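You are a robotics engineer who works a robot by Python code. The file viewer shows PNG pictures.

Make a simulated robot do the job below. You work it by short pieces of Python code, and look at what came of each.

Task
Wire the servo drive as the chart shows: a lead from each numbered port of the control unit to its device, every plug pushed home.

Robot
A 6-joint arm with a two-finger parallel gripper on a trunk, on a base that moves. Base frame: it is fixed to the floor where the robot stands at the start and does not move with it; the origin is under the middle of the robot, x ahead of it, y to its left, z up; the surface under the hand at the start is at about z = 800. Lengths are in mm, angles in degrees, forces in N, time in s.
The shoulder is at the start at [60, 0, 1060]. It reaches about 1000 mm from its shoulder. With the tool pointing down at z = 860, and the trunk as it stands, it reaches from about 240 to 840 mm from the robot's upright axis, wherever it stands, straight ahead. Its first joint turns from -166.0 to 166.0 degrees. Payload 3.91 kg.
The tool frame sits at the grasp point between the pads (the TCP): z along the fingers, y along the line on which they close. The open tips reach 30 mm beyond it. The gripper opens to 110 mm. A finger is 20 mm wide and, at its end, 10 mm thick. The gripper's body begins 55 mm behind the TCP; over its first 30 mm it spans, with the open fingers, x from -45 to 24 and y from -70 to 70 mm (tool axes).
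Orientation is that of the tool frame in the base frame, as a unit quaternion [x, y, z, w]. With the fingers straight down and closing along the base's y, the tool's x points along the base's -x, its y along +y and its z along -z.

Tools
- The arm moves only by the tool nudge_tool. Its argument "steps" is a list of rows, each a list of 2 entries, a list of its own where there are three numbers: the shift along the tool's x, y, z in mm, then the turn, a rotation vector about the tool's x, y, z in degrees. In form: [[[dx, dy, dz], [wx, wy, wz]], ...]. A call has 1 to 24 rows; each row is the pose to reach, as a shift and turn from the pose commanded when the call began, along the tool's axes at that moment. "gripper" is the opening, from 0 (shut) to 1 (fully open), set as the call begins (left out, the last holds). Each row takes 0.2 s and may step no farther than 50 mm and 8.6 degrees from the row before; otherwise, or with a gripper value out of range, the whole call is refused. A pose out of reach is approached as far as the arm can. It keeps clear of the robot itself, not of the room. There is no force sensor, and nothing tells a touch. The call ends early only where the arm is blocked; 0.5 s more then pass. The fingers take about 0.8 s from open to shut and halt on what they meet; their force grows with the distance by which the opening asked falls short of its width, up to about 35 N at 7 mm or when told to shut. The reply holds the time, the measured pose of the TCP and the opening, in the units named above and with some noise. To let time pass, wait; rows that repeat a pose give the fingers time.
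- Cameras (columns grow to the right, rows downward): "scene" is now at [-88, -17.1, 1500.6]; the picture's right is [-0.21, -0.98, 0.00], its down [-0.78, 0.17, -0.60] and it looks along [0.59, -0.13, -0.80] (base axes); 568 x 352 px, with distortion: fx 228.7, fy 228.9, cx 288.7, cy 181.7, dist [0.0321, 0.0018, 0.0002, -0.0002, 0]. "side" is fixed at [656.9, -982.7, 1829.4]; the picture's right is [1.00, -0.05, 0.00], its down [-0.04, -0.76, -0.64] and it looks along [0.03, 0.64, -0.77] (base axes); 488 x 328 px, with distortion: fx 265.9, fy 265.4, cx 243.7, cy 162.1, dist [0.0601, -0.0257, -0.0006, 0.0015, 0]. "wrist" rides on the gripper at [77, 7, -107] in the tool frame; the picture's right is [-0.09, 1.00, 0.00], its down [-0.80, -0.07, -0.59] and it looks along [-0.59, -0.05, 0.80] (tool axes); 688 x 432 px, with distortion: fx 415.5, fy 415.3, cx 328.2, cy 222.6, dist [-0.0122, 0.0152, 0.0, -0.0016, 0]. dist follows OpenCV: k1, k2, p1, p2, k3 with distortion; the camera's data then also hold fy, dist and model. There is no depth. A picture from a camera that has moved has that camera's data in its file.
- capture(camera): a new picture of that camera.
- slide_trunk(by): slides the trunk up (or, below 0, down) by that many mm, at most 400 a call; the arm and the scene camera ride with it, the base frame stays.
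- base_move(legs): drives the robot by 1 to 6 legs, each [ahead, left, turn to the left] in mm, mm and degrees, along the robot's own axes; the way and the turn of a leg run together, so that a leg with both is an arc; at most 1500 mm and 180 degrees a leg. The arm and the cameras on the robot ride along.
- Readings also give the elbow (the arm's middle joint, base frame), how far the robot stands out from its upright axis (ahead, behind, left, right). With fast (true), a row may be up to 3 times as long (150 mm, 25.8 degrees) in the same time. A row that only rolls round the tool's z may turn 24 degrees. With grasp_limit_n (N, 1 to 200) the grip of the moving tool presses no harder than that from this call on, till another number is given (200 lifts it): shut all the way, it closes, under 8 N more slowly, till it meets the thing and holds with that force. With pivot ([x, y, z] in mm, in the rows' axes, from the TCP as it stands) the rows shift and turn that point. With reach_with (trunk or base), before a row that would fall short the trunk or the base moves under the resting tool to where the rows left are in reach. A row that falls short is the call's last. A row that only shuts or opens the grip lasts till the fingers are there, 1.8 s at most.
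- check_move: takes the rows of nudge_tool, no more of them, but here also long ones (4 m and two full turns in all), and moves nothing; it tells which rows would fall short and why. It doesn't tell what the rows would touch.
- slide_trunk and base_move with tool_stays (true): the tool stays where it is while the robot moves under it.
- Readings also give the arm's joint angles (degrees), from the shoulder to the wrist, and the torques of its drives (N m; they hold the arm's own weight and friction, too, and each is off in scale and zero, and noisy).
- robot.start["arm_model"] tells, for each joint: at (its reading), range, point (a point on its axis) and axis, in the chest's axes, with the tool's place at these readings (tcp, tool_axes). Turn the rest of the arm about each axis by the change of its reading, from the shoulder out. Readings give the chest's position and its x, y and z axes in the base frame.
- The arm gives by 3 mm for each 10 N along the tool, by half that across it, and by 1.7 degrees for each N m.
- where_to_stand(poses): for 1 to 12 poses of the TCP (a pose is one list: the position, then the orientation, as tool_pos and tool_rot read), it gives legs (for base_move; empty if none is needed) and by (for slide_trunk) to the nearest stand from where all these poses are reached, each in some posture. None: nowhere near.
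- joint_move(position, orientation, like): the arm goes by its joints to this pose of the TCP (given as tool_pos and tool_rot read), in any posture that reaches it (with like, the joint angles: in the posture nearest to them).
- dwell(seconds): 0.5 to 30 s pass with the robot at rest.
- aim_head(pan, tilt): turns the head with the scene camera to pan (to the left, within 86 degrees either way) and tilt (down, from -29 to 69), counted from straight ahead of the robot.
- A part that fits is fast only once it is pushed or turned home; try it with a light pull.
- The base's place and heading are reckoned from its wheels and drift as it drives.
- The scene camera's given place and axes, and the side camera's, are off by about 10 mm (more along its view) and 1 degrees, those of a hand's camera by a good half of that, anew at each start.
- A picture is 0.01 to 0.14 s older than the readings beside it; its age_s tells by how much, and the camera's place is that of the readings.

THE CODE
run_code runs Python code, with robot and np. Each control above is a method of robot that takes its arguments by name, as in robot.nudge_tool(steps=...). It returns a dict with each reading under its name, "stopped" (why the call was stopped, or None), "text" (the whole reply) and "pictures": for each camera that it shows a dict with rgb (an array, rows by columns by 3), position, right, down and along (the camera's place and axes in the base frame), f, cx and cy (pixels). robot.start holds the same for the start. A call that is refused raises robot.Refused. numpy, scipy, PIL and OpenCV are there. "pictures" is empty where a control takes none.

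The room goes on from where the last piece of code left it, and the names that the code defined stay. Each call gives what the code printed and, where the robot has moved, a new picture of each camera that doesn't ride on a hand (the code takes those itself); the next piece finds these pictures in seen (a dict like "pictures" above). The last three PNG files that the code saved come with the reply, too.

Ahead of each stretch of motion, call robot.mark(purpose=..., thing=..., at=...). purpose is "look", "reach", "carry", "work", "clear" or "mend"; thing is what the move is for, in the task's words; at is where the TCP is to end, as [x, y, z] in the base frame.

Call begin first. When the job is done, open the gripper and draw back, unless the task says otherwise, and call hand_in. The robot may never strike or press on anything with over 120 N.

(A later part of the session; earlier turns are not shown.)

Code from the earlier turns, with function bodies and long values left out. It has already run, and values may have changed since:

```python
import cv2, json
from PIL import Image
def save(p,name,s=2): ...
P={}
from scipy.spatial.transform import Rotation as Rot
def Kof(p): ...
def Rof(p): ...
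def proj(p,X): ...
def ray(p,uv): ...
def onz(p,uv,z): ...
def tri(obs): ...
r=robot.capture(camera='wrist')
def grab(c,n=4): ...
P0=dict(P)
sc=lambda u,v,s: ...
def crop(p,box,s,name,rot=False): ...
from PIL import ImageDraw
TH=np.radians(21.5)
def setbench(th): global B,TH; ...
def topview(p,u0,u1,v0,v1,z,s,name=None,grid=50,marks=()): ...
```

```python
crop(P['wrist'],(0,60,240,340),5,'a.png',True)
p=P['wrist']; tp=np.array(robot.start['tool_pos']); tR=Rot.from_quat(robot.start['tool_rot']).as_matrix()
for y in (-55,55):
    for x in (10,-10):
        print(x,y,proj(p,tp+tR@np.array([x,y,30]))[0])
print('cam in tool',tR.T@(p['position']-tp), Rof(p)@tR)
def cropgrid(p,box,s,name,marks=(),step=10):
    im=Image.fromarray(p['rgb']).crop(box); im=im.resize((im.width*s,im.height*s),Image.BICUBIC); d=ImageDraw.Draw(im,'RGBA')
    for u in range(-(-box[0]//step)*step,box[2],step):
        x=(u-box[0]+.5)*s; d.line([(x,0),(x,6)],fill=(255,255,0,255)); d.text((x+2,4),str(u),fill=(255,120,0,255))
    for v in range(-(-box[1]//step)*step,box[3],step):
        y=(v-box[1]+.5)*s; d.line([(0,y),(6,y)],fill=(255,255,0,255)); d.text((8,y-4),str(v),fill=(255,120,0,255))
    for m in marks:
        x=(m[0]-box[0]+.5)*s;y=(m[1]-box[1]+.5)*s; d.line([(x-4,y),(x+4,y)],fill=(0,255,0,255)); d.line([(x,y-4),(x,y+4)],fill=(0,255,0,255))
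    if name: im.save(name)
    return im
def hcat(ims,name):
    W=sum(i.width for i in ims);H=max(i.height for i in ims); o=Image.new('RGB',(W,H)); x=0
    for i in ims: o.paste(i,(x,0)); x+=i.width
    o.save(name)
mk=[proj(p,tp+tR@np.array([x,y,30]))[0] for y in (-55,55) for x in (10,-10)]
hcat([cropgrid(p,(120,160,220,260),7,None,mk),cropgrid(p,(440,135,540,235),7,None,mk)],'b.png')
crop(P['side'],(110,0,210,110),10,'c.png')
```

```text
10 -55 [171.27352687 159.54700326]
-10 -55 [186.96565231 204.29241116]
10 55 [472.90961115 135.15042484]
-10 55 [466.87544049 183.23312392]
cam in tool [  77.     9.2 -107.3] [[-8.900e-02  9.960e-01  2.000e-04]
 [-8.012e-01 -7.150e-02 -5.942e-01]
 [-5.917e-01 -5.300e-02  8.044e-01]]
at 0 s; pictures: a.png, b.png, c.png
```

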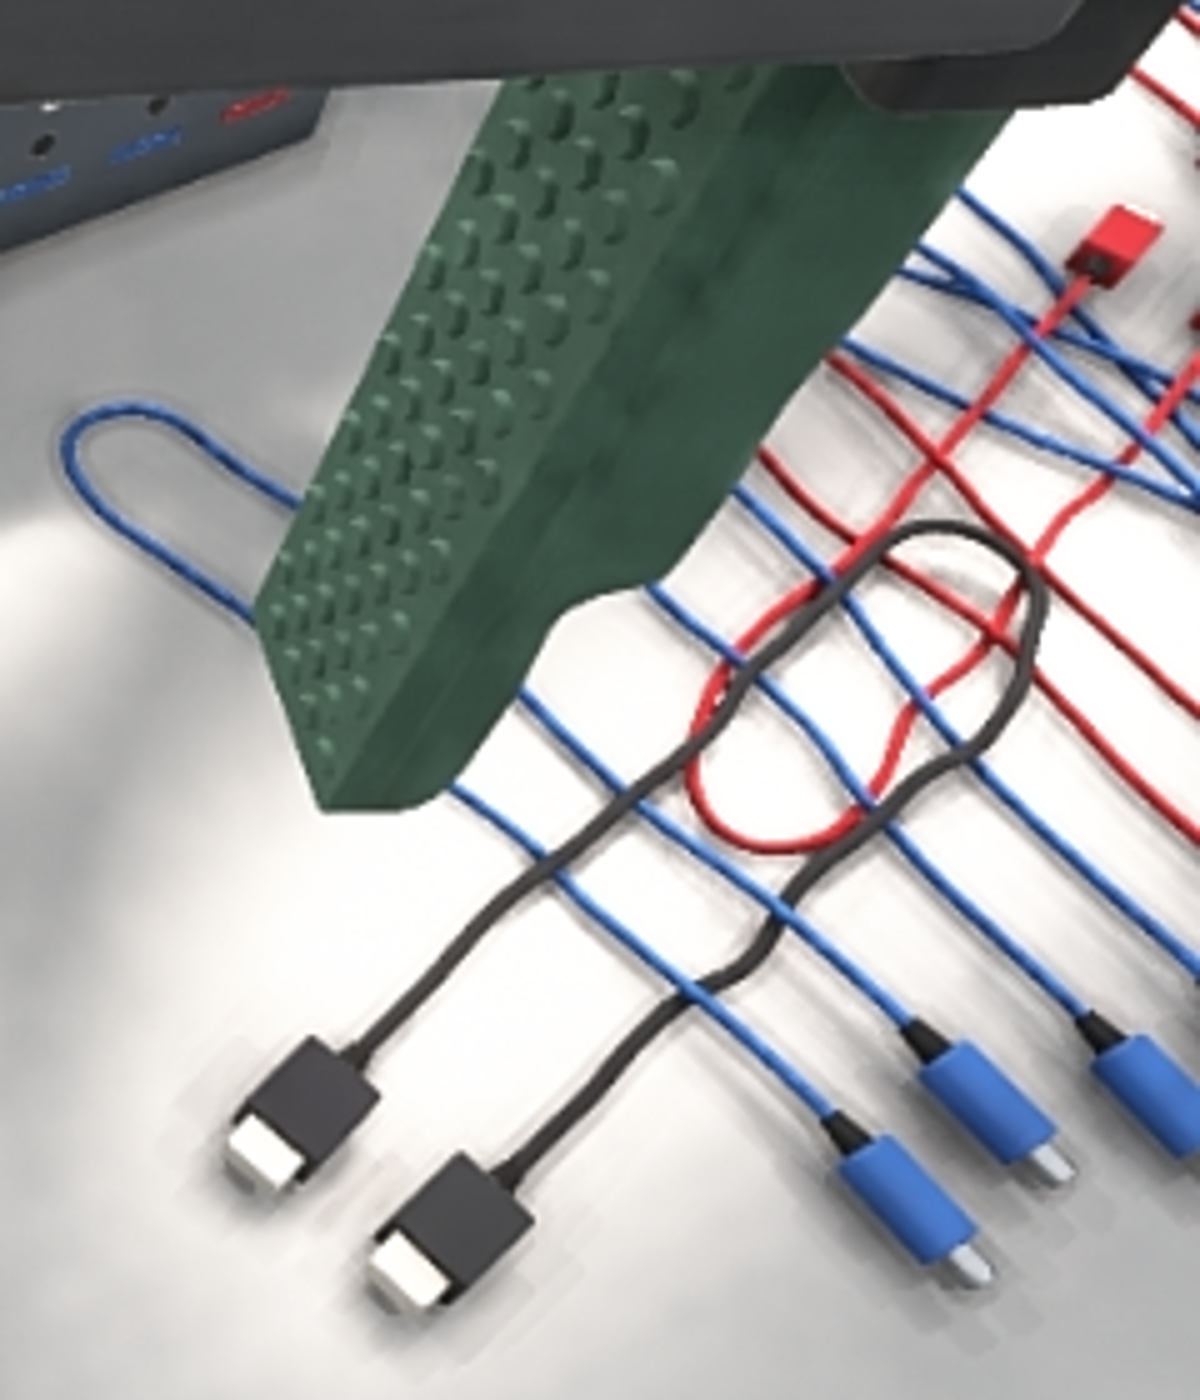

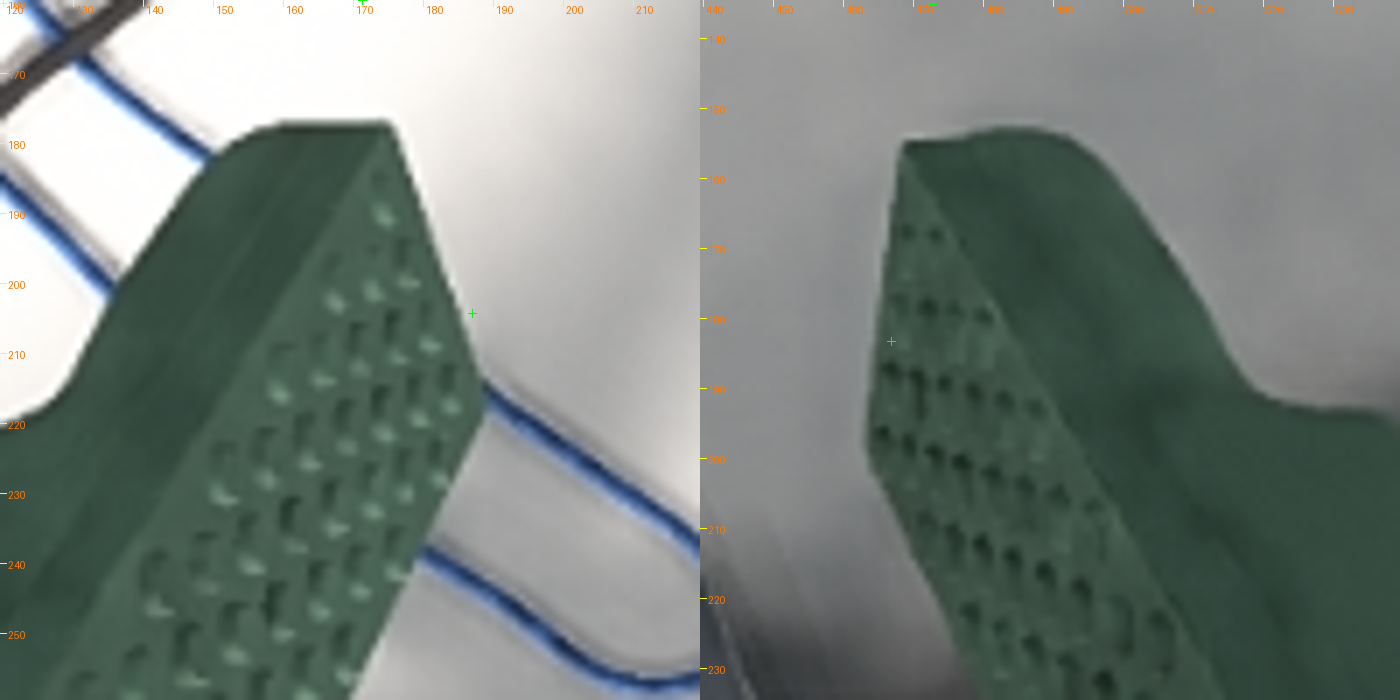

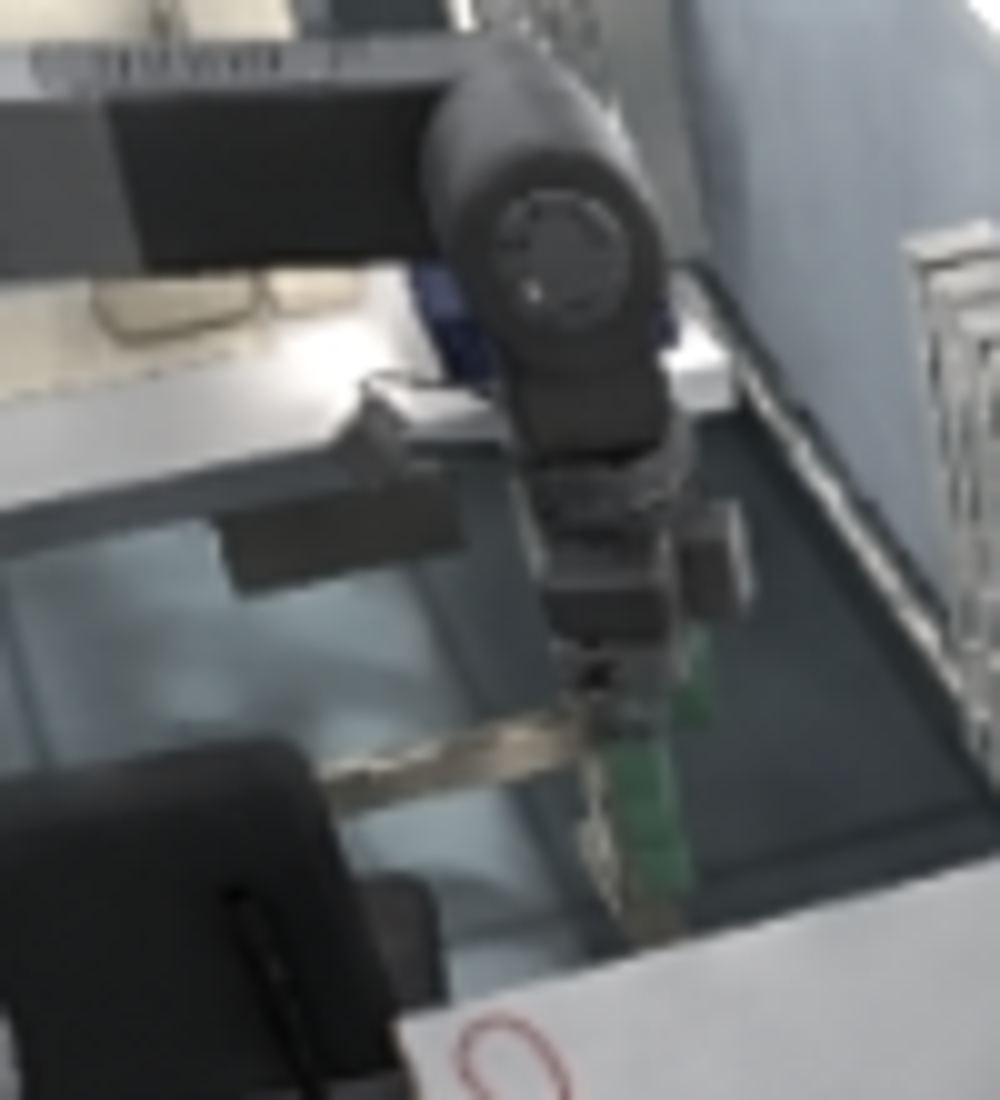

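```python
from scipy.optimize import least_squares
AM=robot.start['arm_model']; JI=[0,1,3,4,5,6]
Q0=np.array(AM['at'])[JI]; RNG=np.array(AM['range'])[JI]; PT=np.array(AM['point'])[JI]; AX=np.array(AM['axis'])[JI]; AX/=np.linalg.norm(AX,axis=1)[:,None]
TCP0=np.array(AM['tcp']); TR0=Rot.from_matrix(np.array(AM['tool_axes']).T).as_matrix()
def rv(v): return cv2.Rodrigues(np.array(v,float))[0]
def fk(q):
    R=np.eye(3);t=np.zeros(3)
    for i in range(6):
        Ri=rv(AX[i]*np.radians(q[i]-Q0[i])); t=t+R@(PT[i]-Ri@PT[i]); R=R@Ri
    return R@TCP0+t,R@TR0
def lg(R): return Rot.from_matrix(R).as_rotvec()
def ik(pos,R,q0):
    f=lambda q:(lambda a:np.r_[a[0]-pos,200*lg(a[1]@R.T)])(fk(q))
    s=least_squares(f,q0,method='lm'); return s.x,np.linalg.norm(s.fun)
TILT=30.
def gR(yaw,tilt=None):
    # tool axes in bench frame; yaw = direction the plug points (0 = toward panel)
    t=np.radians(TILT if tilt is None else tilt); a=np.radians(yaw); f=np.array([np.cos(a),np.sin(a),0]); up=np.array([0,0,1.])
    z=f*np.sin(t)-up*np.cos(t); x=-f*np.cos(t)-up*np.sin(t); return np.stack([x,np.cross(z,x),z],1)
def test(base,hd,pos,yaw,zc=1061):
    Rb=rv([0,0,np.radians(hd)]); p=Rb.T@(np.array(pos,float)-[base[0],base[1],zc]); R=Rb.T@gR(yaw)
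    az=np.degrees(np.arctan2(p[1],p[0]))
    q,e=ik(p,R,[-az,40,80,0,60,az-(yaw-hd)]); return np.round(q),round(e,1)
T={'R1':((350,0,830),-90),'K':((450,-360,830),100),'B1':((377,-465,830),180),'B1n':((377,-465,830),-180),'B2n':((370,-560,830),-180),'R3n':((360,-640,830),-180),'B4n':((380,-808,830),-160),'R2':((577,-780,830),-75),'R4n':((597,-868,830),-185),'R4bn':((590,-910,830),-185),'B5n':((402,-948,830),-180),
 'p1':((716,-135,866),0),'p10':((716,-555,866),0),'MOT':((716,70,966),0),'KNEE':((716,-750,966),0),'p5pre':((620,-321,866),0)}
for base in [(0,-300),(20,-350),(20,-550)]:
    print(base)
    for k,(p_,y_) in T.items(): print('  ',k,*test(base,0,p_,y_))
```

```text
(0, -300)
   R1 [-61.  58.  92. -16.  59. 163.] 0.0
   K [  15.   53.   94.   35.   52. -141.] 0.0
   B1 [  13.   55.   99.   -8.   56. -187.] 0.0
   B1n [ 13.  55.  99.  -8.  56. 173.] 0.0
   B2n [ 25.  57.  93. -14.  58. 166.] 0.0
   R3n [ 33.  60.  86. -18.  61. 159.] 0.0
   B4n [ 43.  68.  66. -30.  64. 134.] 0.0
   R2 [ 34.  67.  70. -47.  27.  81.] 0.0
   R4n [ 37. 100. -11. -18. 107. 143.] 47.3
   R4bn [ 40.  99. -11. -19. 103. 141.] 63.9
   B5n [ 51.  93.   6. -23. 100. 129.] 0.0
   p1 [-22.  60.  79. -41.  16.  58.] 0.0
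   p10 [ 19.  62.  64.  20.  28. -35.] 0.0
   MOT [-39.  60.  56. -27.  43.  55.] 0.0
   KNEE [ 34.  66.  35.  20.  55. -42.] 0.0
   p5pre [ -4.  51.  98. -15.   2.  18.] 6.7
(20, -350)
   R1 [-66.  60.  85. -13.  64. 165.] 0.0
   K [   9.   52.   99.   40.   47. -141.] 0.0
   B1 [   7.   53.  104.   -4.   52. -183.] 0.0
   B1n [  7.  53. 104.  -4.  52. 177.] 0.0
   B2n [ 20.  55. 100. -12.  54. 170.] 0.0
   R3n [ 30.  57.  95. -17.  56. 164.] 0.0
   B4n [ 41.  64.  77. -31.  59. 140.] 0.0
   R2 [ 32.  63.  81. -60.  23.  97.] 0.0
   R4n [ 36. 100. -11. -17. 114. 145.] 13.2
   R4bn [ 38. 100. -11. -18. 110. 142.] 29.4
   B5n [ 50.  80.  35. -23.  86. 136.] 0.0
   p1 [-26.  60.  81. -47.  18.  68.] 0.0
   p10 [ 15.  58.  72.  20.  22. -32.] 0.0
   MOT [-43.  62.  52. -28.  47.  59.] 0.0
   KNEE [ 32.  59.  49.  21.  48. -42.] 0.0
   p5pre [-10.  50. 101. -12.   1.  20.] 16.7
(20, -550)
   R1 [-73.  76.  42.  -9.  91. 165.] 0.0
   K [ -19.   51.   99.   53.   38. -126.] 0.0
   B1 [ -21.   53.  103.   13.   54. -169.] 0.0
   B1n [-21.  53. 103.  13.  54. 191.] 0.0
   B2n [ -8.  52. 107.   5.  51. 184.] 0.0
   R3n [  4.  53. 108.  -2.  50. 178.] 0.0
   B4n [ 22.  56. 101. -26.  50. 159.] 0.0
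   R2 [ 14.  58.  99. -75.  27. 131.] 0.0
   R4n [ 23.  75.  44.  -9.  90. 165.] 0.0
   R4bn [ 26.  77.  40. -10.  91. 161.] 0.0
   B5n [ 37.  64.  75. -19.  67. 154.] 0.0
   p1 [-42.  70.  55. -34.  37.  66.] 0.0
   p10 [ -6.  56.  86. -20.   9.  25.] 0.0
   MOT [-53.  91. -10. -24.  77.  53.] 18.9
   KNEE [ 14.  49.  72.  14.  31. -24.] 0.0
   p5pre [-28.  54.  99. -89.  13. 114.] 0.0
at 0 s; pictures: none, as the robot has not moved
```

```python
print('leg foot',onz(P['scene'],[sc(1090,620,3),sc(645,915,3)],0)@B)
for z in (150,200,250): print('shelf edge',z,onz(P['scene'],[sc(865,685,3),sc(1095,550,3)],z)@B)
print('platform corners',[onz(P['scene'],[sc(918,703,3),sc(668,752,3)],z) for z in (850,880)])
print(tri([(P['scene'],sc(918,703,3)),(P['side'],sc(408,478,3))]))
T['MOTpre']=((620,70,966),0);T['PEDpre']=((620,-200,966),0);T['p4']=((716,-275,866),0);T['hi']=((500,-300,1050),0);T['mid']=((480,-280,830),0);T['mid90']=((480,-280,830),90)
del T['B1']
for base,zc in [((0,-250),900),((0,-250),820),((0,-540),860)]:
    print(base,zc)
    for k,(p_,y_) in T.items(): print('  ',k,*test(base,-21.5,p_,y_,zc))
```

```text
leg foot [[ 345.52364757 -945.68602731    0.        ]
 [ 345.11052586  243.18636866    0.        ]]
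shelf edge 150 [[  449.98956596  -335.23165167   150.        ]
 [  438.85871412 -1000.92170278   150.        ]]
shelf edge 200 [[ 430.06755045 -322.21619117  200.        ]
 [ 419.34876924 -963.26200819  200.        ]]
shelf edge 250 [[ 410.14553494 -309.20073066  250.        ]
 [ 399.83882437 -925.6023136   250.        ]]
platform corners [array([[ 184.88327136, -127.98686097,  850.        ],
       [ 186.93900144,  120.20538267,  850.        ]]), array([[ 172.30027391, -122.87372566,  880.        ],
       [ 174.26121164,  113.87405546,  880.        ]])]
(array([ 181.77694051, -125.55296884,  859.86256384]), [array([-0.3, -0.3]), array([-0.2,  0.1])])
(0, -250) 900
   R1 [-81.  38.  94. -15.  75. 157.] 0.0
   K [  -4.   35.   91.   28.   72. -130.] 0.0
   B1n [ -5.  37.  94.  -8.  78. 167.] 0.0
   B2n [  6.  41.  88. -14.  79. 158.] 0.0
   R3n [ 14.  45.  80. -17.  80. 151.] 0.0
   B4n [ 23.  57.  58. -27.  80. 123.] 0.0
   R2 [ 13.  55.  61. -28.  43.  58.] 0.0
   R4n [ 17.  88. -11. -20. 113. 138.] 68.3
   R4bn [ 19.  88. -11. -21. 108. 135.] 85.3
   B5n [ 31.  89. -10. -27. 115. 119.] 16.7
   p1 [-41.  45.  73. -17.  35.  32.] 0.0
   p10 [ -0.  50.  57.  15.  45. -29.] 0.0
   MOT [-58.  50.  47. -20.  60.  44.] 0.0
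   KNEE [ 14.  64.  13.  17.  78. -36.] 0.0
   p5pre [-23.  33.  92.  -2.  25.   4.] 0.0
   MOTpre [-64.  39.  67. -25.  53.  54.] 0.0
   PEDpre [-38.  26.  86. -13.  40.  24.] 0.0
   p4 [-28.  43.  75.  -6.  33.  10.] 0.0
   hi [-28.   5.  94.  -4.  51.   8.] 0.0
   mid [-24.  24. 125. -70.   1.  72.] 0.4
   mid90 [ -14.   33.   93.   34.   63. -115.] 0.0
(0, -250) 820
   R1 [-81.  31.  89. -15.  87. 154.] 0.0
   K [  -4.   27.   87.   27.   82. -125.] 0.0
   B1n [ -5.  29.  90.  -8.  90. 166.] 0.0
   B2n [  6.  34.  83. -13.  90. 156.] 0.0
   R3n [ 14.  39.  76. -17.  90. 148.] 0.0
   B4n [ 23.  52.  53. -27.  89. 119.] 0.0
   R2 [ 13.  51.  56. -24.  53.  52.] 0.0
   R4n [ 17.  83. -11. -22. 116. 136.] 79.2
   R4bn [ 19.  83. -10. -23. 111. 133.] 96.0
   B5n [ 30.  83. -10. -28. 117. 116.] 27.5
   p1 [-42.  40.  67. -14.  45.  28.] 0.0
   p10 [ -0.  46.  52.  13.  55. -26.] 0.0
   MOT [-58.  49.  36. -18.  71.  39.] 0.0
   KNEE [ 14.  73. -18.  17.  99. -29.] 0.7
   p5pre [-23.  26.  86.  -2.  37.   3.] 0.0
   MOTpre [-64.  36.  58. -22.  64.  48.] 0.0
   PEDpre [-38.  22.  77. -10.  52.  21.] 0.0
   p4 [-28.  38.  69.  -5.  43.   9.] 0.0
   hi [-28.   3.  83.  -3.  64.   7.] 0.0
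   mid [-31.  13. 113. -12.  24.  20.] 0.0
   mid90 [ -14.   26.   88.   31.   73. -108.] 0.0
(0, -540) 860
   R1 [-93.  65.  31. -10. 112. 160.] 0.0
   K [-42.  28.  93.  35.  59. -97.] 0.0
   B1n [-43.  29.  95.  11.  84. 198.] 0.0
   B2n [-31.  28.  99.   5.  84. 187.] 0.0
   R3n [-20.  27. 100.  -1.  83. 179.] 0.0
   B4n [ -2.  34.  93. -19.  78. 149.] 0.0
   R2 [-14.  38.  89. -39.  48.  92.] 0.0
   R4n [ -1.  64.  34.  -8. 111. 163.] 0.0
   R4bn [  3.  66.  30. -10. 113. 159.] 0.0
   B5n [ 13.  47.  69. -17.  90. 149.] 0.0
   p1 [-64.  60.  38. -23.  61.  50.] 0.0
   p10 [-29.  40.  72.  -6.  38.  11.] 0.0
   MOT [-74.  78. -11. -24.  79.  48.] 65.9
   KNEE [ -9.  39.  55.   7.  57. -15.] 0.0
   p5pre [-55.  36.  83. -27.  38.  52.] 0.0
   MOTpre [-80.  77. -10. -25.  91.  52.] 25.8
   PEDpre [-65.  39.  60. -23.  60.  52.] 0.0
   p4 [-54.  49.  59. -21.  48.  44.] 0.0
   hi [-67.  16.  80. -23.  64.  52.] 0.0
   mid [-69.  29. 104. -43.  33.  81.] 0.0
   mid90 [-51.  31.  87.  34.  51. -80.] 0.0
at 0 s; pictures: none, as the robot has not moved
```

```python
LOG=[]; VIEWS={}
def W(pb): return [float(round(x,1)) for x in B@np.array(pb,float)]
def show(r):
    R=B.T@Rot.from_quat(r['tool_rot']).as_matrix(); y=R[:,1]
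    print('t %.1f'%r['time_s'],'pos',np.round(B.T@np.array(r['tool_pos']),1),'yaw %.1f'%np.degrees(np.arctan2(-y[0],y[1])),'tilt %.1f'%np.degrees(np.arccos(-R[2,2])),'w',r['width'],'q',r['joint angles'],'stop',r['stopped'])
robot.mark(purpose='reach',thing='plug of the black lead',at=W([450,-360,830]))
d=B@np.array([20,-250,0.])
r=robot.base_move(legs=[[float(d[0]),float(d[1]),0]]); print(r['text']); show(r)
VIEWS['s1']=grab('wrist',4); VIEWS['s1']['r']=r
r=robot.slide_trunk(by=-190); print(r['text']); show(r)
VIEWS['s2']=grab('wrist',4); VIEWS['s2']['r']=r
for k,n in (('s1','a.png'),('s2','b.png')):
    crop(VIEWS[k],(0,0,688,432),2,n,True)
    p=VIEWS[k]; rr=p['r']; tR=Rot.from_quat(rr['tool_rot']).as_matrix(); print(tR.T@(p['position']-rr['tool_pos']),np.round(Rof(p)@tR,4),p['pstd'])
```

```text
time_s: 1.9
tool_pos: [543.6, -179.2, 1201.8]
tool_rot: [0.0, 1.0, 0.0, 0.0]
width: 109.9
joint angles: [-16.1, 9.2, 0.0, 86.5, 0.0, 84.3, 16.1]
joint torques: [0.52, -10.22, 0.25, -9.1, -1.12, -0.09, -0.05]
elbow: [186.4, -215.5, 1490.5]
trunk travel left (down, up): [-475.0, 65.0]
robot x, y, heading: [108.8, -218.8, 0.2]
stands out: [481.0, 280.0, 280.0, 280.0]
chest position: [108.3, -219.2, 1059.8]
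chest axes: [[1.0, -0.0004, -0.0001], [0.0004, 1.0, -0.0007], [0.0001, 0.0007, 1.0]]
head pan, tilt: [-12.0, 53.1]
t 1.9 pos [ 440.1 -366.  1201.8] yaw -21.5 tilt 0.0 w 109.9 q [-16.1, 9.2, 0.0, 86.5, 0.0, 84.3, 16.1] stop None
time_s: 4.7
tool_pos: [545.9, -179.3, 1011.9]
tool_rot: [0.0, 1.0, 0.0, 0.0]
width: 109.9
joint angles: [-16.1, 9.2, 0.0, 86.4, 0.0, 84.3, 16.2]
joint torques: [-0.37, -10.27, 0.2, -8.78, -1.03, -0.07, -0.01]
elbow: [186.0, -214.3, 1302.3]
trunk travel left (down, up): [-285.0, 255.0]
robot x, y, heading: [108.9, -219.0, 0.2]
stands out: [482.0, 280.0, 280.0, 280.0]
chest position: [108.8, -220.5, 870.3]
chest axes: [[1.0, -0.0004, -0.0004], [0.0004, 1.0, -0.0002], [0.0004, 0.0002, 1.0]]
head pan, tilt: [-12.0, 53.1]
t 4.7 pos [ 442.2 -366.9 1011.9] yaw -21.5 tilt 0.0 w 109.9 q [-16.1, 9.2, 0.0, 86.4, 0.0, 84.3, 16.2] stop None
[  76.9    8.  -106.7] [[-0.0888  0.996   0.001 ]
 [-0.8015 -0.0709 -0.5938]
 [-0.5913 -0.0535  0.8046]] [0. 0. 0.]
[  78.6    6.5 -106.3] [[-8.850e-02  9.961e-01  3.000e-04]
 [-8.004e-01 -7.100e-02 -5.954e-01]
 [-5.930e-01 -5.290e-02  8.035e-01]] [0. 0. 0.]
at 5 s; pictures: scene, side, a.png, b.png
```

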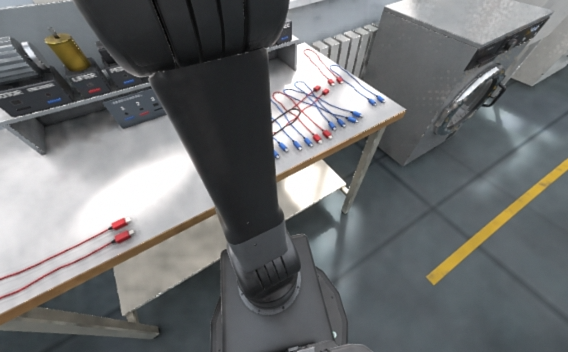

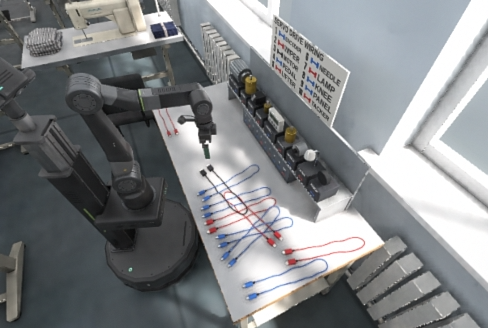

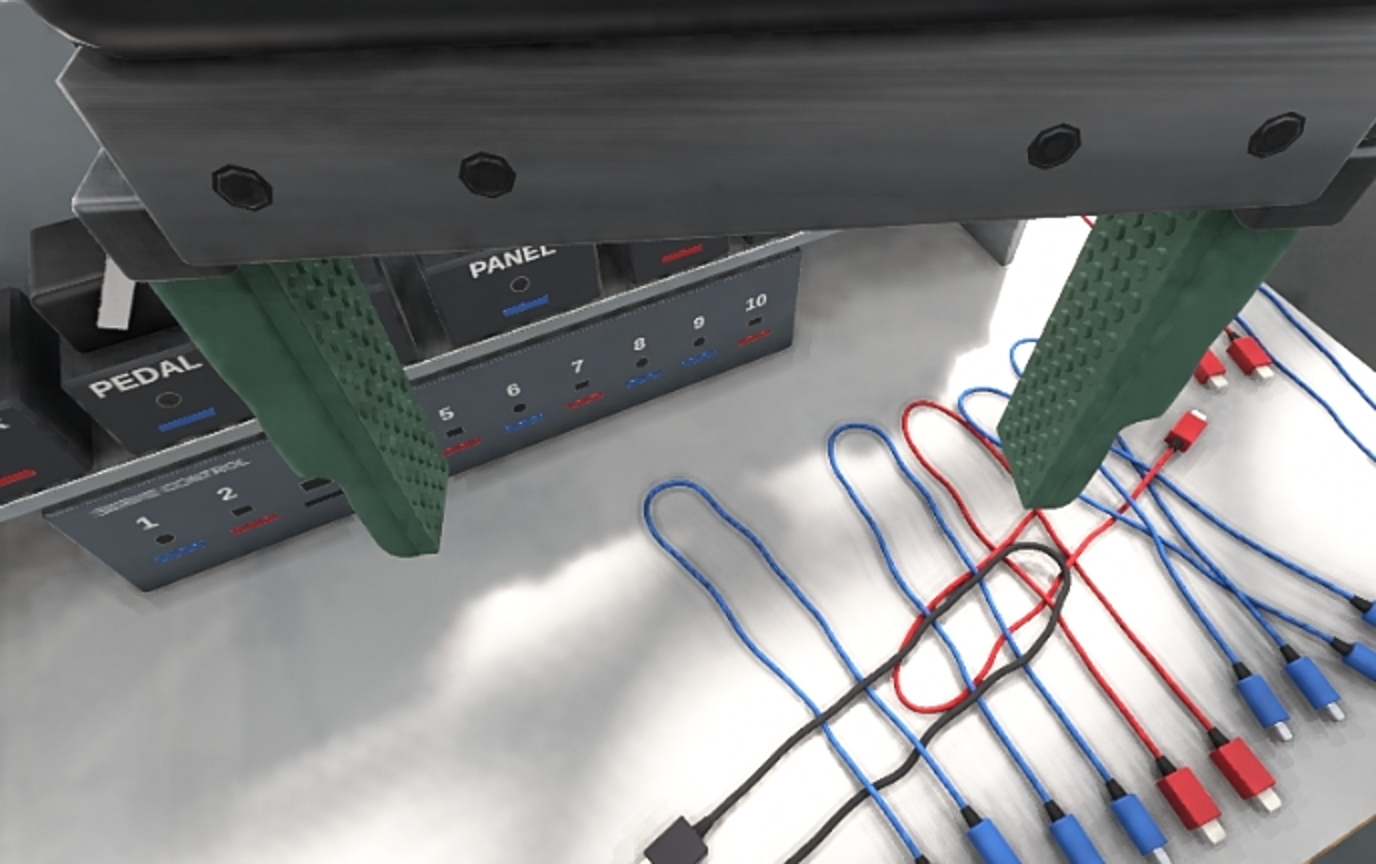

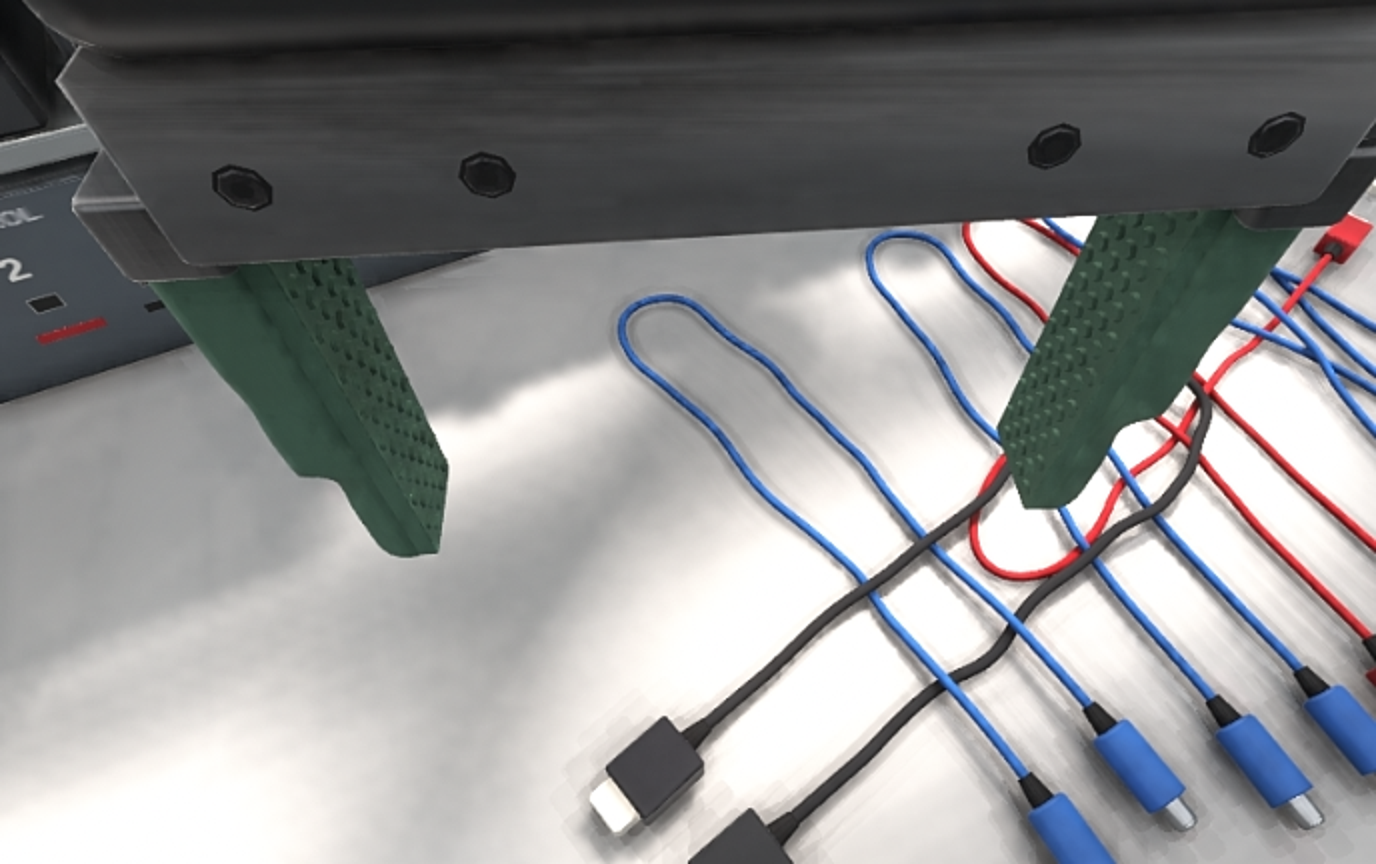

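```python
from scipy.interpolate import PchipInterpolator, CubicSpline
CN_p=np.array([77.3,7.3,-106.9]); CN_R=Rot.from_matrix(np.array([[-0.0888,0.9960,0.0003],[-0.8011,-0.0711,-0.5943],[-0.5919,-0.0531,0.8043]])).as_matrix()  # rows: cam axes in tool
def tool_from_cam(p):
    Rc=Rot.from_matrix(Rof(p)).as_matrix(); R=Rc.T@CN_R; return p['position']-R@CN_p,R
class S: pass
tp,tR=tool_from_cam(VIEWS['s2'])
S.p=B.T@tp; S.yaw=-21.5; S.tilt=0.; S.R=B.T@Rot.from_quat([0,1,0,0]).as_matrix(); S.w=110
print(S.p, np.degrees(lg(S.R.T@B.T@tR)))
def path(wps,v=42.,w=7.6,ease=True,nmin=1):
    # wps: list of (u,v,z,yaw,tilt) in bench frame; smooth spline from the commanded pose
    A=np.array([np.r_[S.p,S.yaw,S.tilt]]+[list(x) for x in wps],float)
    cost=lambda D:np.maximum(np.linalg.norm(D[:,:3],axis=1)/v,np.linalg.norm(D[:,3:],axis=1)/w)
    s=np.r_[0,np.cumsum(np.maximum(cost(np.diff(A,axis=0)),1e-3))]
    f=PchipInterpolator(s,A); ss=np.linspace(0,s[-1],600); Q=f(ss); c=np.r_[0,np.cumsum(cost(np.diff(Q,axis=0))+1e-9)]
    n=max(nmin,int(np.ceil(c[-1])))
    while True:
        wt=np.ones(n)
        if ease and n>=3: wt[0]=.55; wt[-1]=.45
        if ease and n>=6: wt[-2]=.8; wt[-1]=.35; wt[0]=.5
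        if c[-1]/wt.sum()<=1.0: break
        n+=1
    cc=np.cumsum(wt)/wt.sum()*c[-1]
    return f(np.interp(cc,c,ss))
def rows_of(Q):
    rows=[]
    for q in Q:
        R=gR(q[3],q[4]); rows.append([[float(x) for x in S.R.T@(q[:3]-S.p)],[float(x) for x in np.degrees(lg(S.R.T@R))]])
    return rows
def run(Q,width=None,quiet=False,**kw):
    Q=np.array(Q,float); k=int(np.ceil(len(Q)/24)); 
    for part in np.array_split(Q,k):
        rows=rows_of(part)
        if width is not None: kw['gripper']=float(width/110.); S.w=width
        r=robot.nudge_tool(steps=rows,**kw); q=part[-1]
        S.p=q[:3].copy();S.yaw=q[3];S.tilt=q[4];S.R=gR(q[3],q[4]); S.r=r
        LOG.append(dict(p=S.p.copy(),R=S.R.copy(),r={a:b for a,b in r.items() if a!='pictures'}))
        if not quiet: show(r)
        if r['stopped'] or 'short' in r['text']:
            print(r['text']); raise RuntimeError('stopped')
    return r
def check(Q):
    print(robot.check_move(steps=rows_of(np.array(Q))[-24:])['text'])
def view(name,n=3):
    p=grab('wrist',n); p['cmd']=(S.p.copy(),S.R.copy()); p['r']={a:b for a,b in S.r.items() if a!='pictures'}; VIEWS[name]=p
    tp,tR=tool_from_cam(p); print(name,'cam-derived minus cmd',np.round(B.T@tp-S.p,2),np.round(np.degrees(lg(B.T@tR@S.R.T)),2))
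    return p
Q=path([(455,-385,1005,2,30)]); print(len(Q))
r=run(Q,width=33); print(r['text'],r['pictures'].keys()); p=view('s3'); crop(p,(0,0,688,432),2,'a.png',True)
Q=path([(455,-395,945,45,30)])
r=run(Q); p=view('s4'); crop(p,(0,0,688,432),2,'b.png',True)
```

```text
[ 440.83918386 -367.19987632 1011.40278744] [ 0.0005511  -0.0760647  -0.01474645]
7
t 6.5 pos [ 455.3 -384.5 1005.4] yaw 2.0 tilt 29.9 w 33.1 q [-10.1, 0.1, 0.0, 99.2, 8.4, 51.8, -17.1] stop None
time_s: 6.5
tool_pos: [564.5, -190.9, 1005.4]
tool_rot: [-0.197, 0.946, 0.052, 0.253]
width: 33.1
joint angles: [-10.1, 0.1, 0.0, 99.2, 8.4, 51.8, -17.1]
joint torques: [-0.45, -7.29, 0.24, -9.2, -0.95, -0.46, -0.07]
elbow: [120.7, -229.9, 1301.9]
joints allow a turn about the tool's z of: [190.0, -150.0]
trunk travel left (down, up): [-285.0, 255.0]
robot x, y, heading: [108.9, -219.0, 0.2]
stands out: [488.0, 280.0, 280.0, 280.0]
chest position: [108.6, -220.7, 870.3]
chest axes: [[1.0, -0.0004, -0.0001], [0.0004, 1.0, 0.0], [0.0001, 0.0, 1.0]]
head pan, tilt: [-12.0, 53.1] dict_keys([])
s3 cam-derived minus cmd [-0.06 -0.4   0.  ] [-0.17  0.18  0.13]
t 8.5 pos [ 456.1 -395.5  944.4] yaw 45.0 tilt 29.9 w 33.1 q [2.8, 11.7, 0.0, 94.2, 30.7, 66.0, -80.1] stop None
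s4 cam-derived minus cmd [ 0.62  0.19 -0.21] [-0.11  0.08  0.08]
at 9 s; pictures: scene, side, a.png, b.png
```

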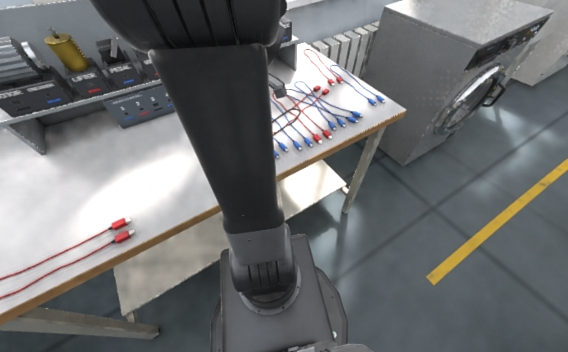

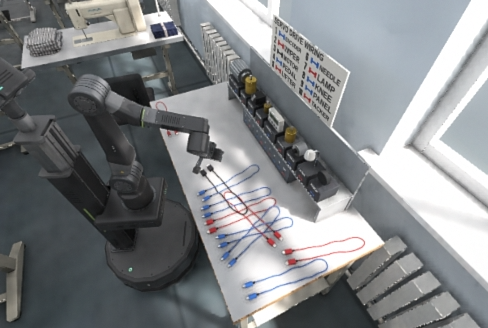

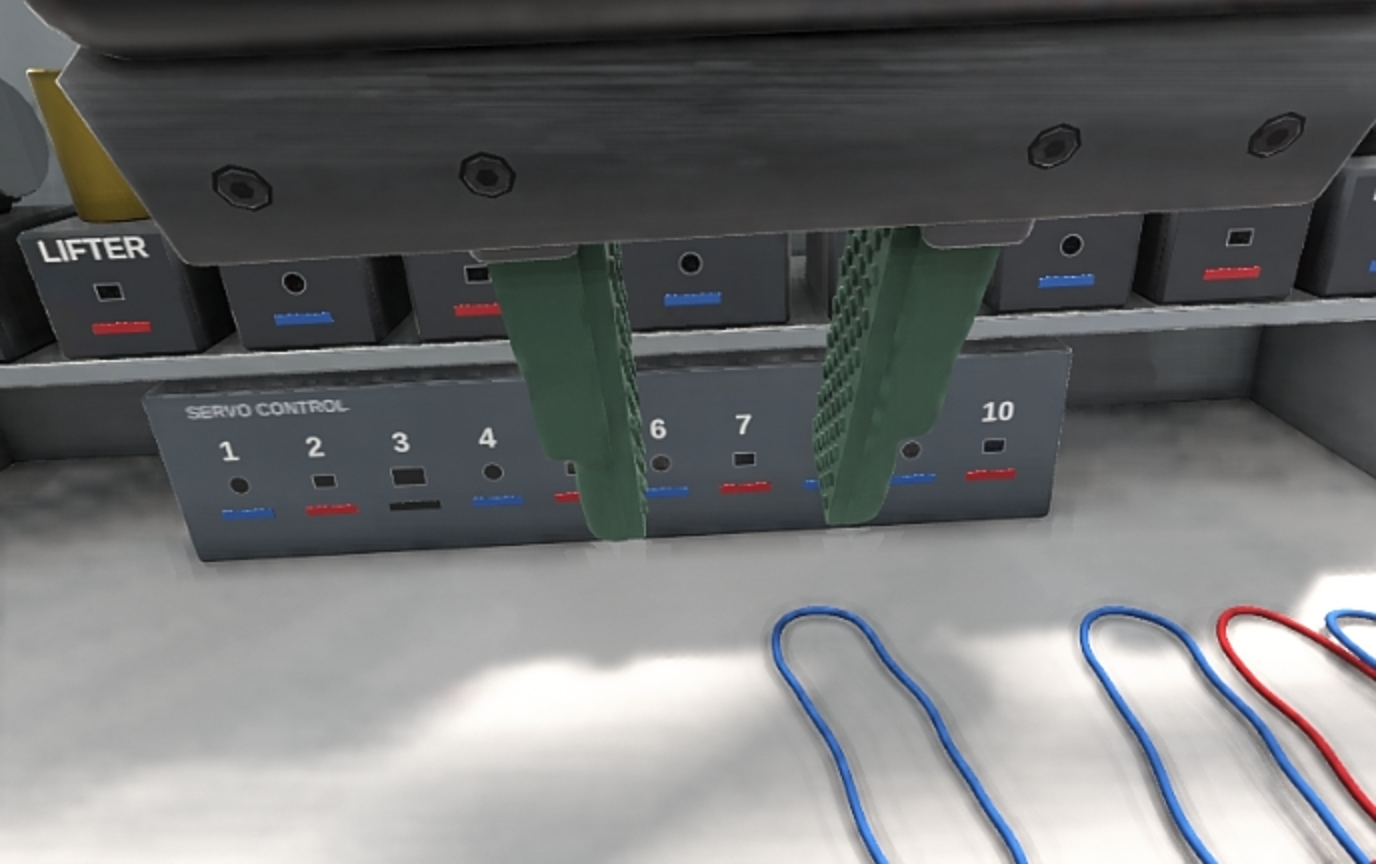

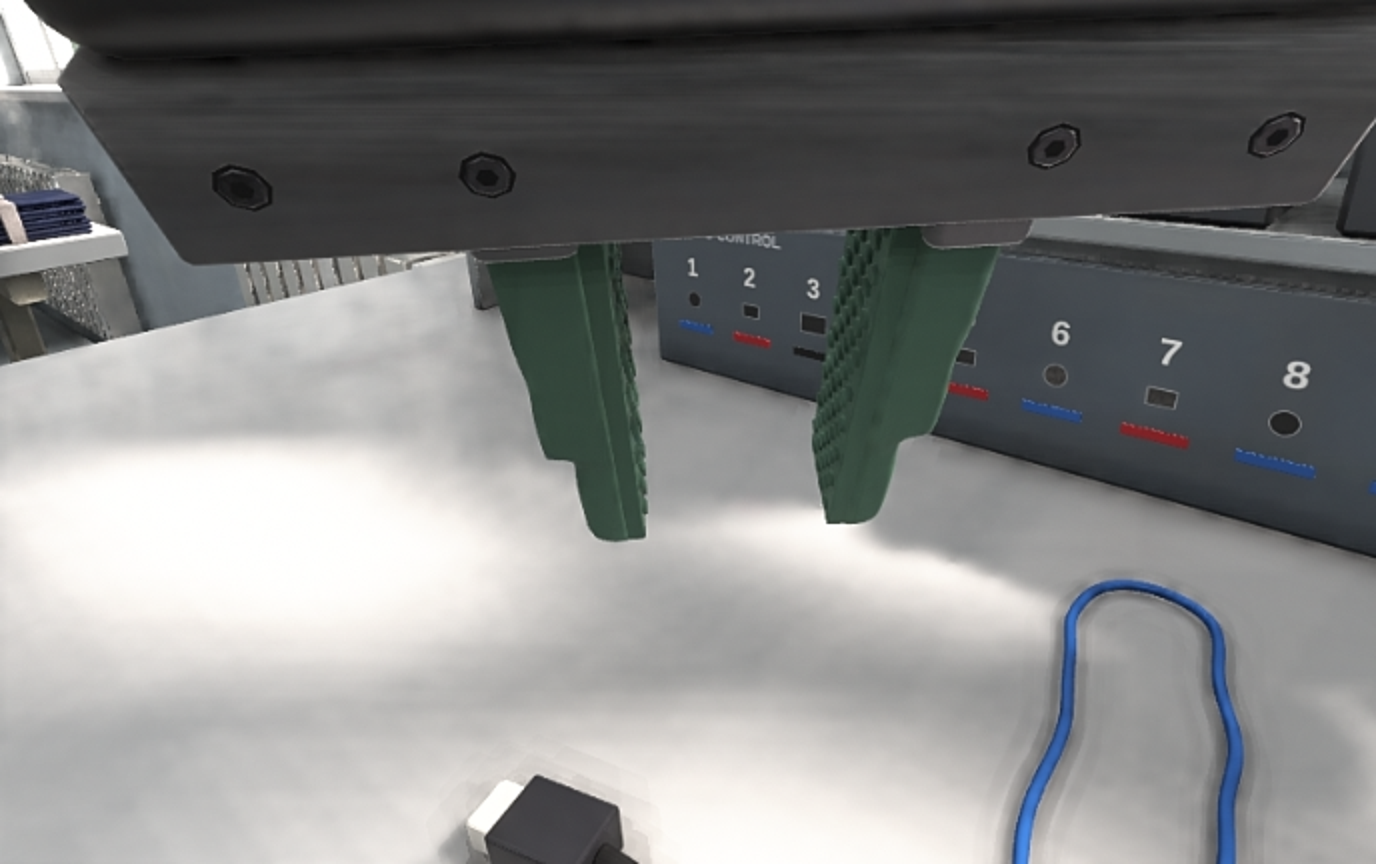

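```python
def unrot(x,y,s=2,box=(0,0,688,432)): return (box[2]-1-((x+.5)/s-.5), box[3]-1-((y+.5)/s-.5))
c=onz(VIEWS['s2'],[unrot(*a) for a in [(667,716),(703,763),(648,818),(606,772)]],815)@B; print(c)
ctr=c.mean(0); d=(c[2]+c[3]-c[0]-c[1]); yaw=np.degrees(np.arctan2(d[1],d[0])); print(ctr,yaw)
R=gR(yaw); hov=np.array([ctr[0],ctr[1],806])-R[:,2]*(24+55)
print(hov)
r=run(path([(*hov,yaw,30)])); p=view('s5'); crop(p,(0,0,688,432),2,'a.png',True)
```

```text
[[ 461.14807158 -356.41511259  815.        ]
 [ 440.92390909 -360.92247173  815.        ]
 [ 433.35610158 -336.70847607  815.        ]
 [ 453.20695813 -329.6106719   815.        ]]
[ 447.1587601  -345.91418307  815.        ] 106.9085689497523
[ 458.64714897 -383.7066019   874.4160069 ]
t 11.5 pos [ 457.9 -383.   875.3] yaw 106.9 tilt 30.1 w 33.1 q [-1.4, 28.8, 0.0, 85.5, 23.6, 85.3, -133.0] stop None
s5 cam-derived minus cmd [0.77 0.   0.76] [ 0.03  0.08 -0.08]
at 12 s; pictures: scene, side, a.png
```

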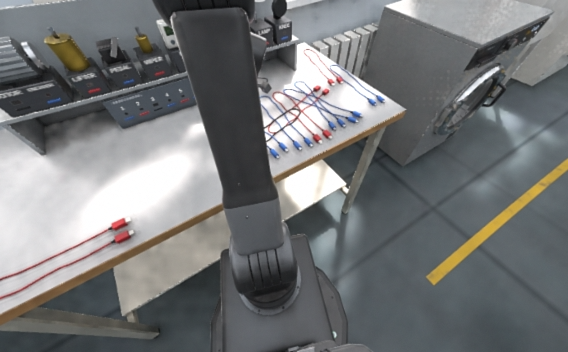

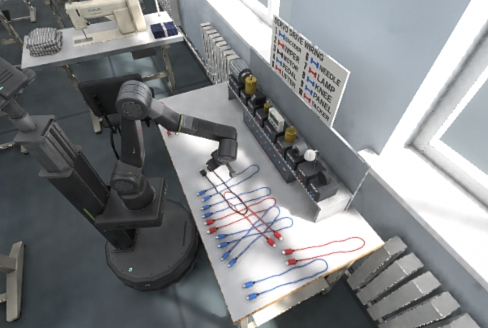

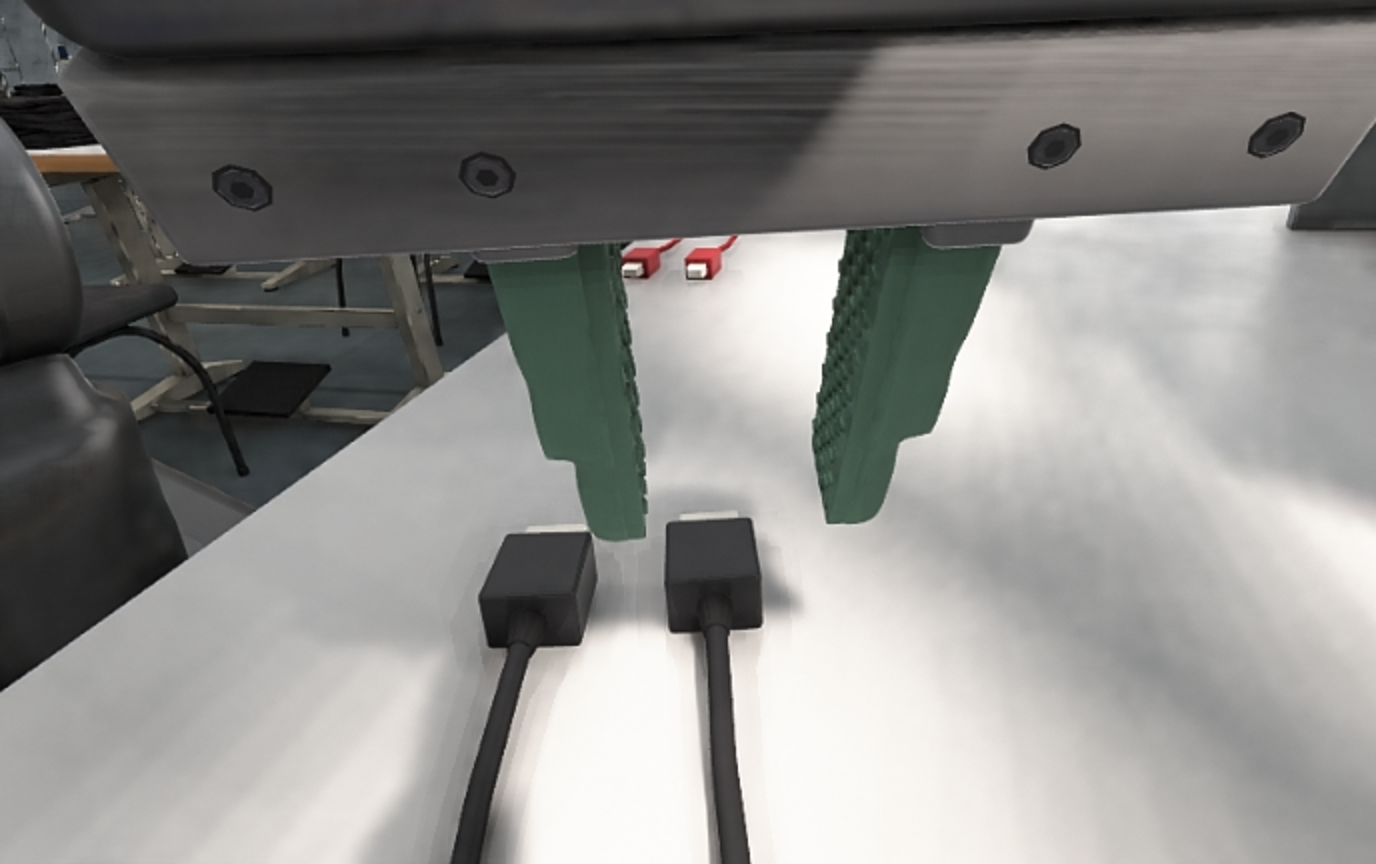

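```python
VIEWS['s0']=P0['wrist']
print(tri([(VIEWS['s1'],unrot(165,539)),(VIEWS['s3'],unrot(239,485)),(VIEWS['s4'],unrot(694,299))])[0]@B)
print(tri([(VIEWS['s1'],unrot(582,385)),(VIEWS['s3'],unrot(744,459)),(VIEWS['s4'],unrot(1161,398))])[0]@B)
print(tri([(VIEWS['s1'],unrot(520,284)),(VIEWS['s3'],unrot(690,263))])[0]@B)
def face(p,u,v0,v1,z0,z1,s,Bm=None):
    Bm=B if Bm is None else Bm
    H=int(round((z1-z0)*s));Wd=int(round((v1-v0)*s))
    zz=z1-(np.arange(H)+.5)/s; vv=v1-(np.arange(Wd)+.5)/s
    Z,V=np.meshgrid(zz,vv,indexing='ij'); X=np.stack([np.full(Z.size,u),V.ravel(),Z.ravel()],1)@Bm.T
    uv=proj(p,X); c=(X-p['position'])@Rof(p).T
    uv[(c[:,2]<=0)|(np.hypot(c[:,0],c[:,1])>1.7*c[:,2])]=-100
    uv=uv.astype(np.float32).reshape(H,Wd,2)
    return cv2.remap(p['rgb'],uv[...,0],uv[...,1],cv2.INTER_CUBIC)
ims=[face(VIEWS[k],745,-760,120,790,990,1.7) for k in ['s0','s1','s3','s4']]
Image.fromarray(np.vstack(ims)).save('a.png')
hcat([cropgrid(VIEWS['s5'],(290,105,460,185),8,None)],'b.png')
hcat([cropgrid(VIEWS['s2'],(270,0,410,85),6,None),cropgrid(VIEWS['s4'],(360,0,470,60),6,None)],'c.png')
```

```text
[ 732.23994247 -135.54478198  860.31026971]
[ 732.8762527  -403.89134469  858.16816227]
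[ 734.8896535  -382.35903161  965.86910258]
at 12 s; pictures: a.png, b.png, c.png
```

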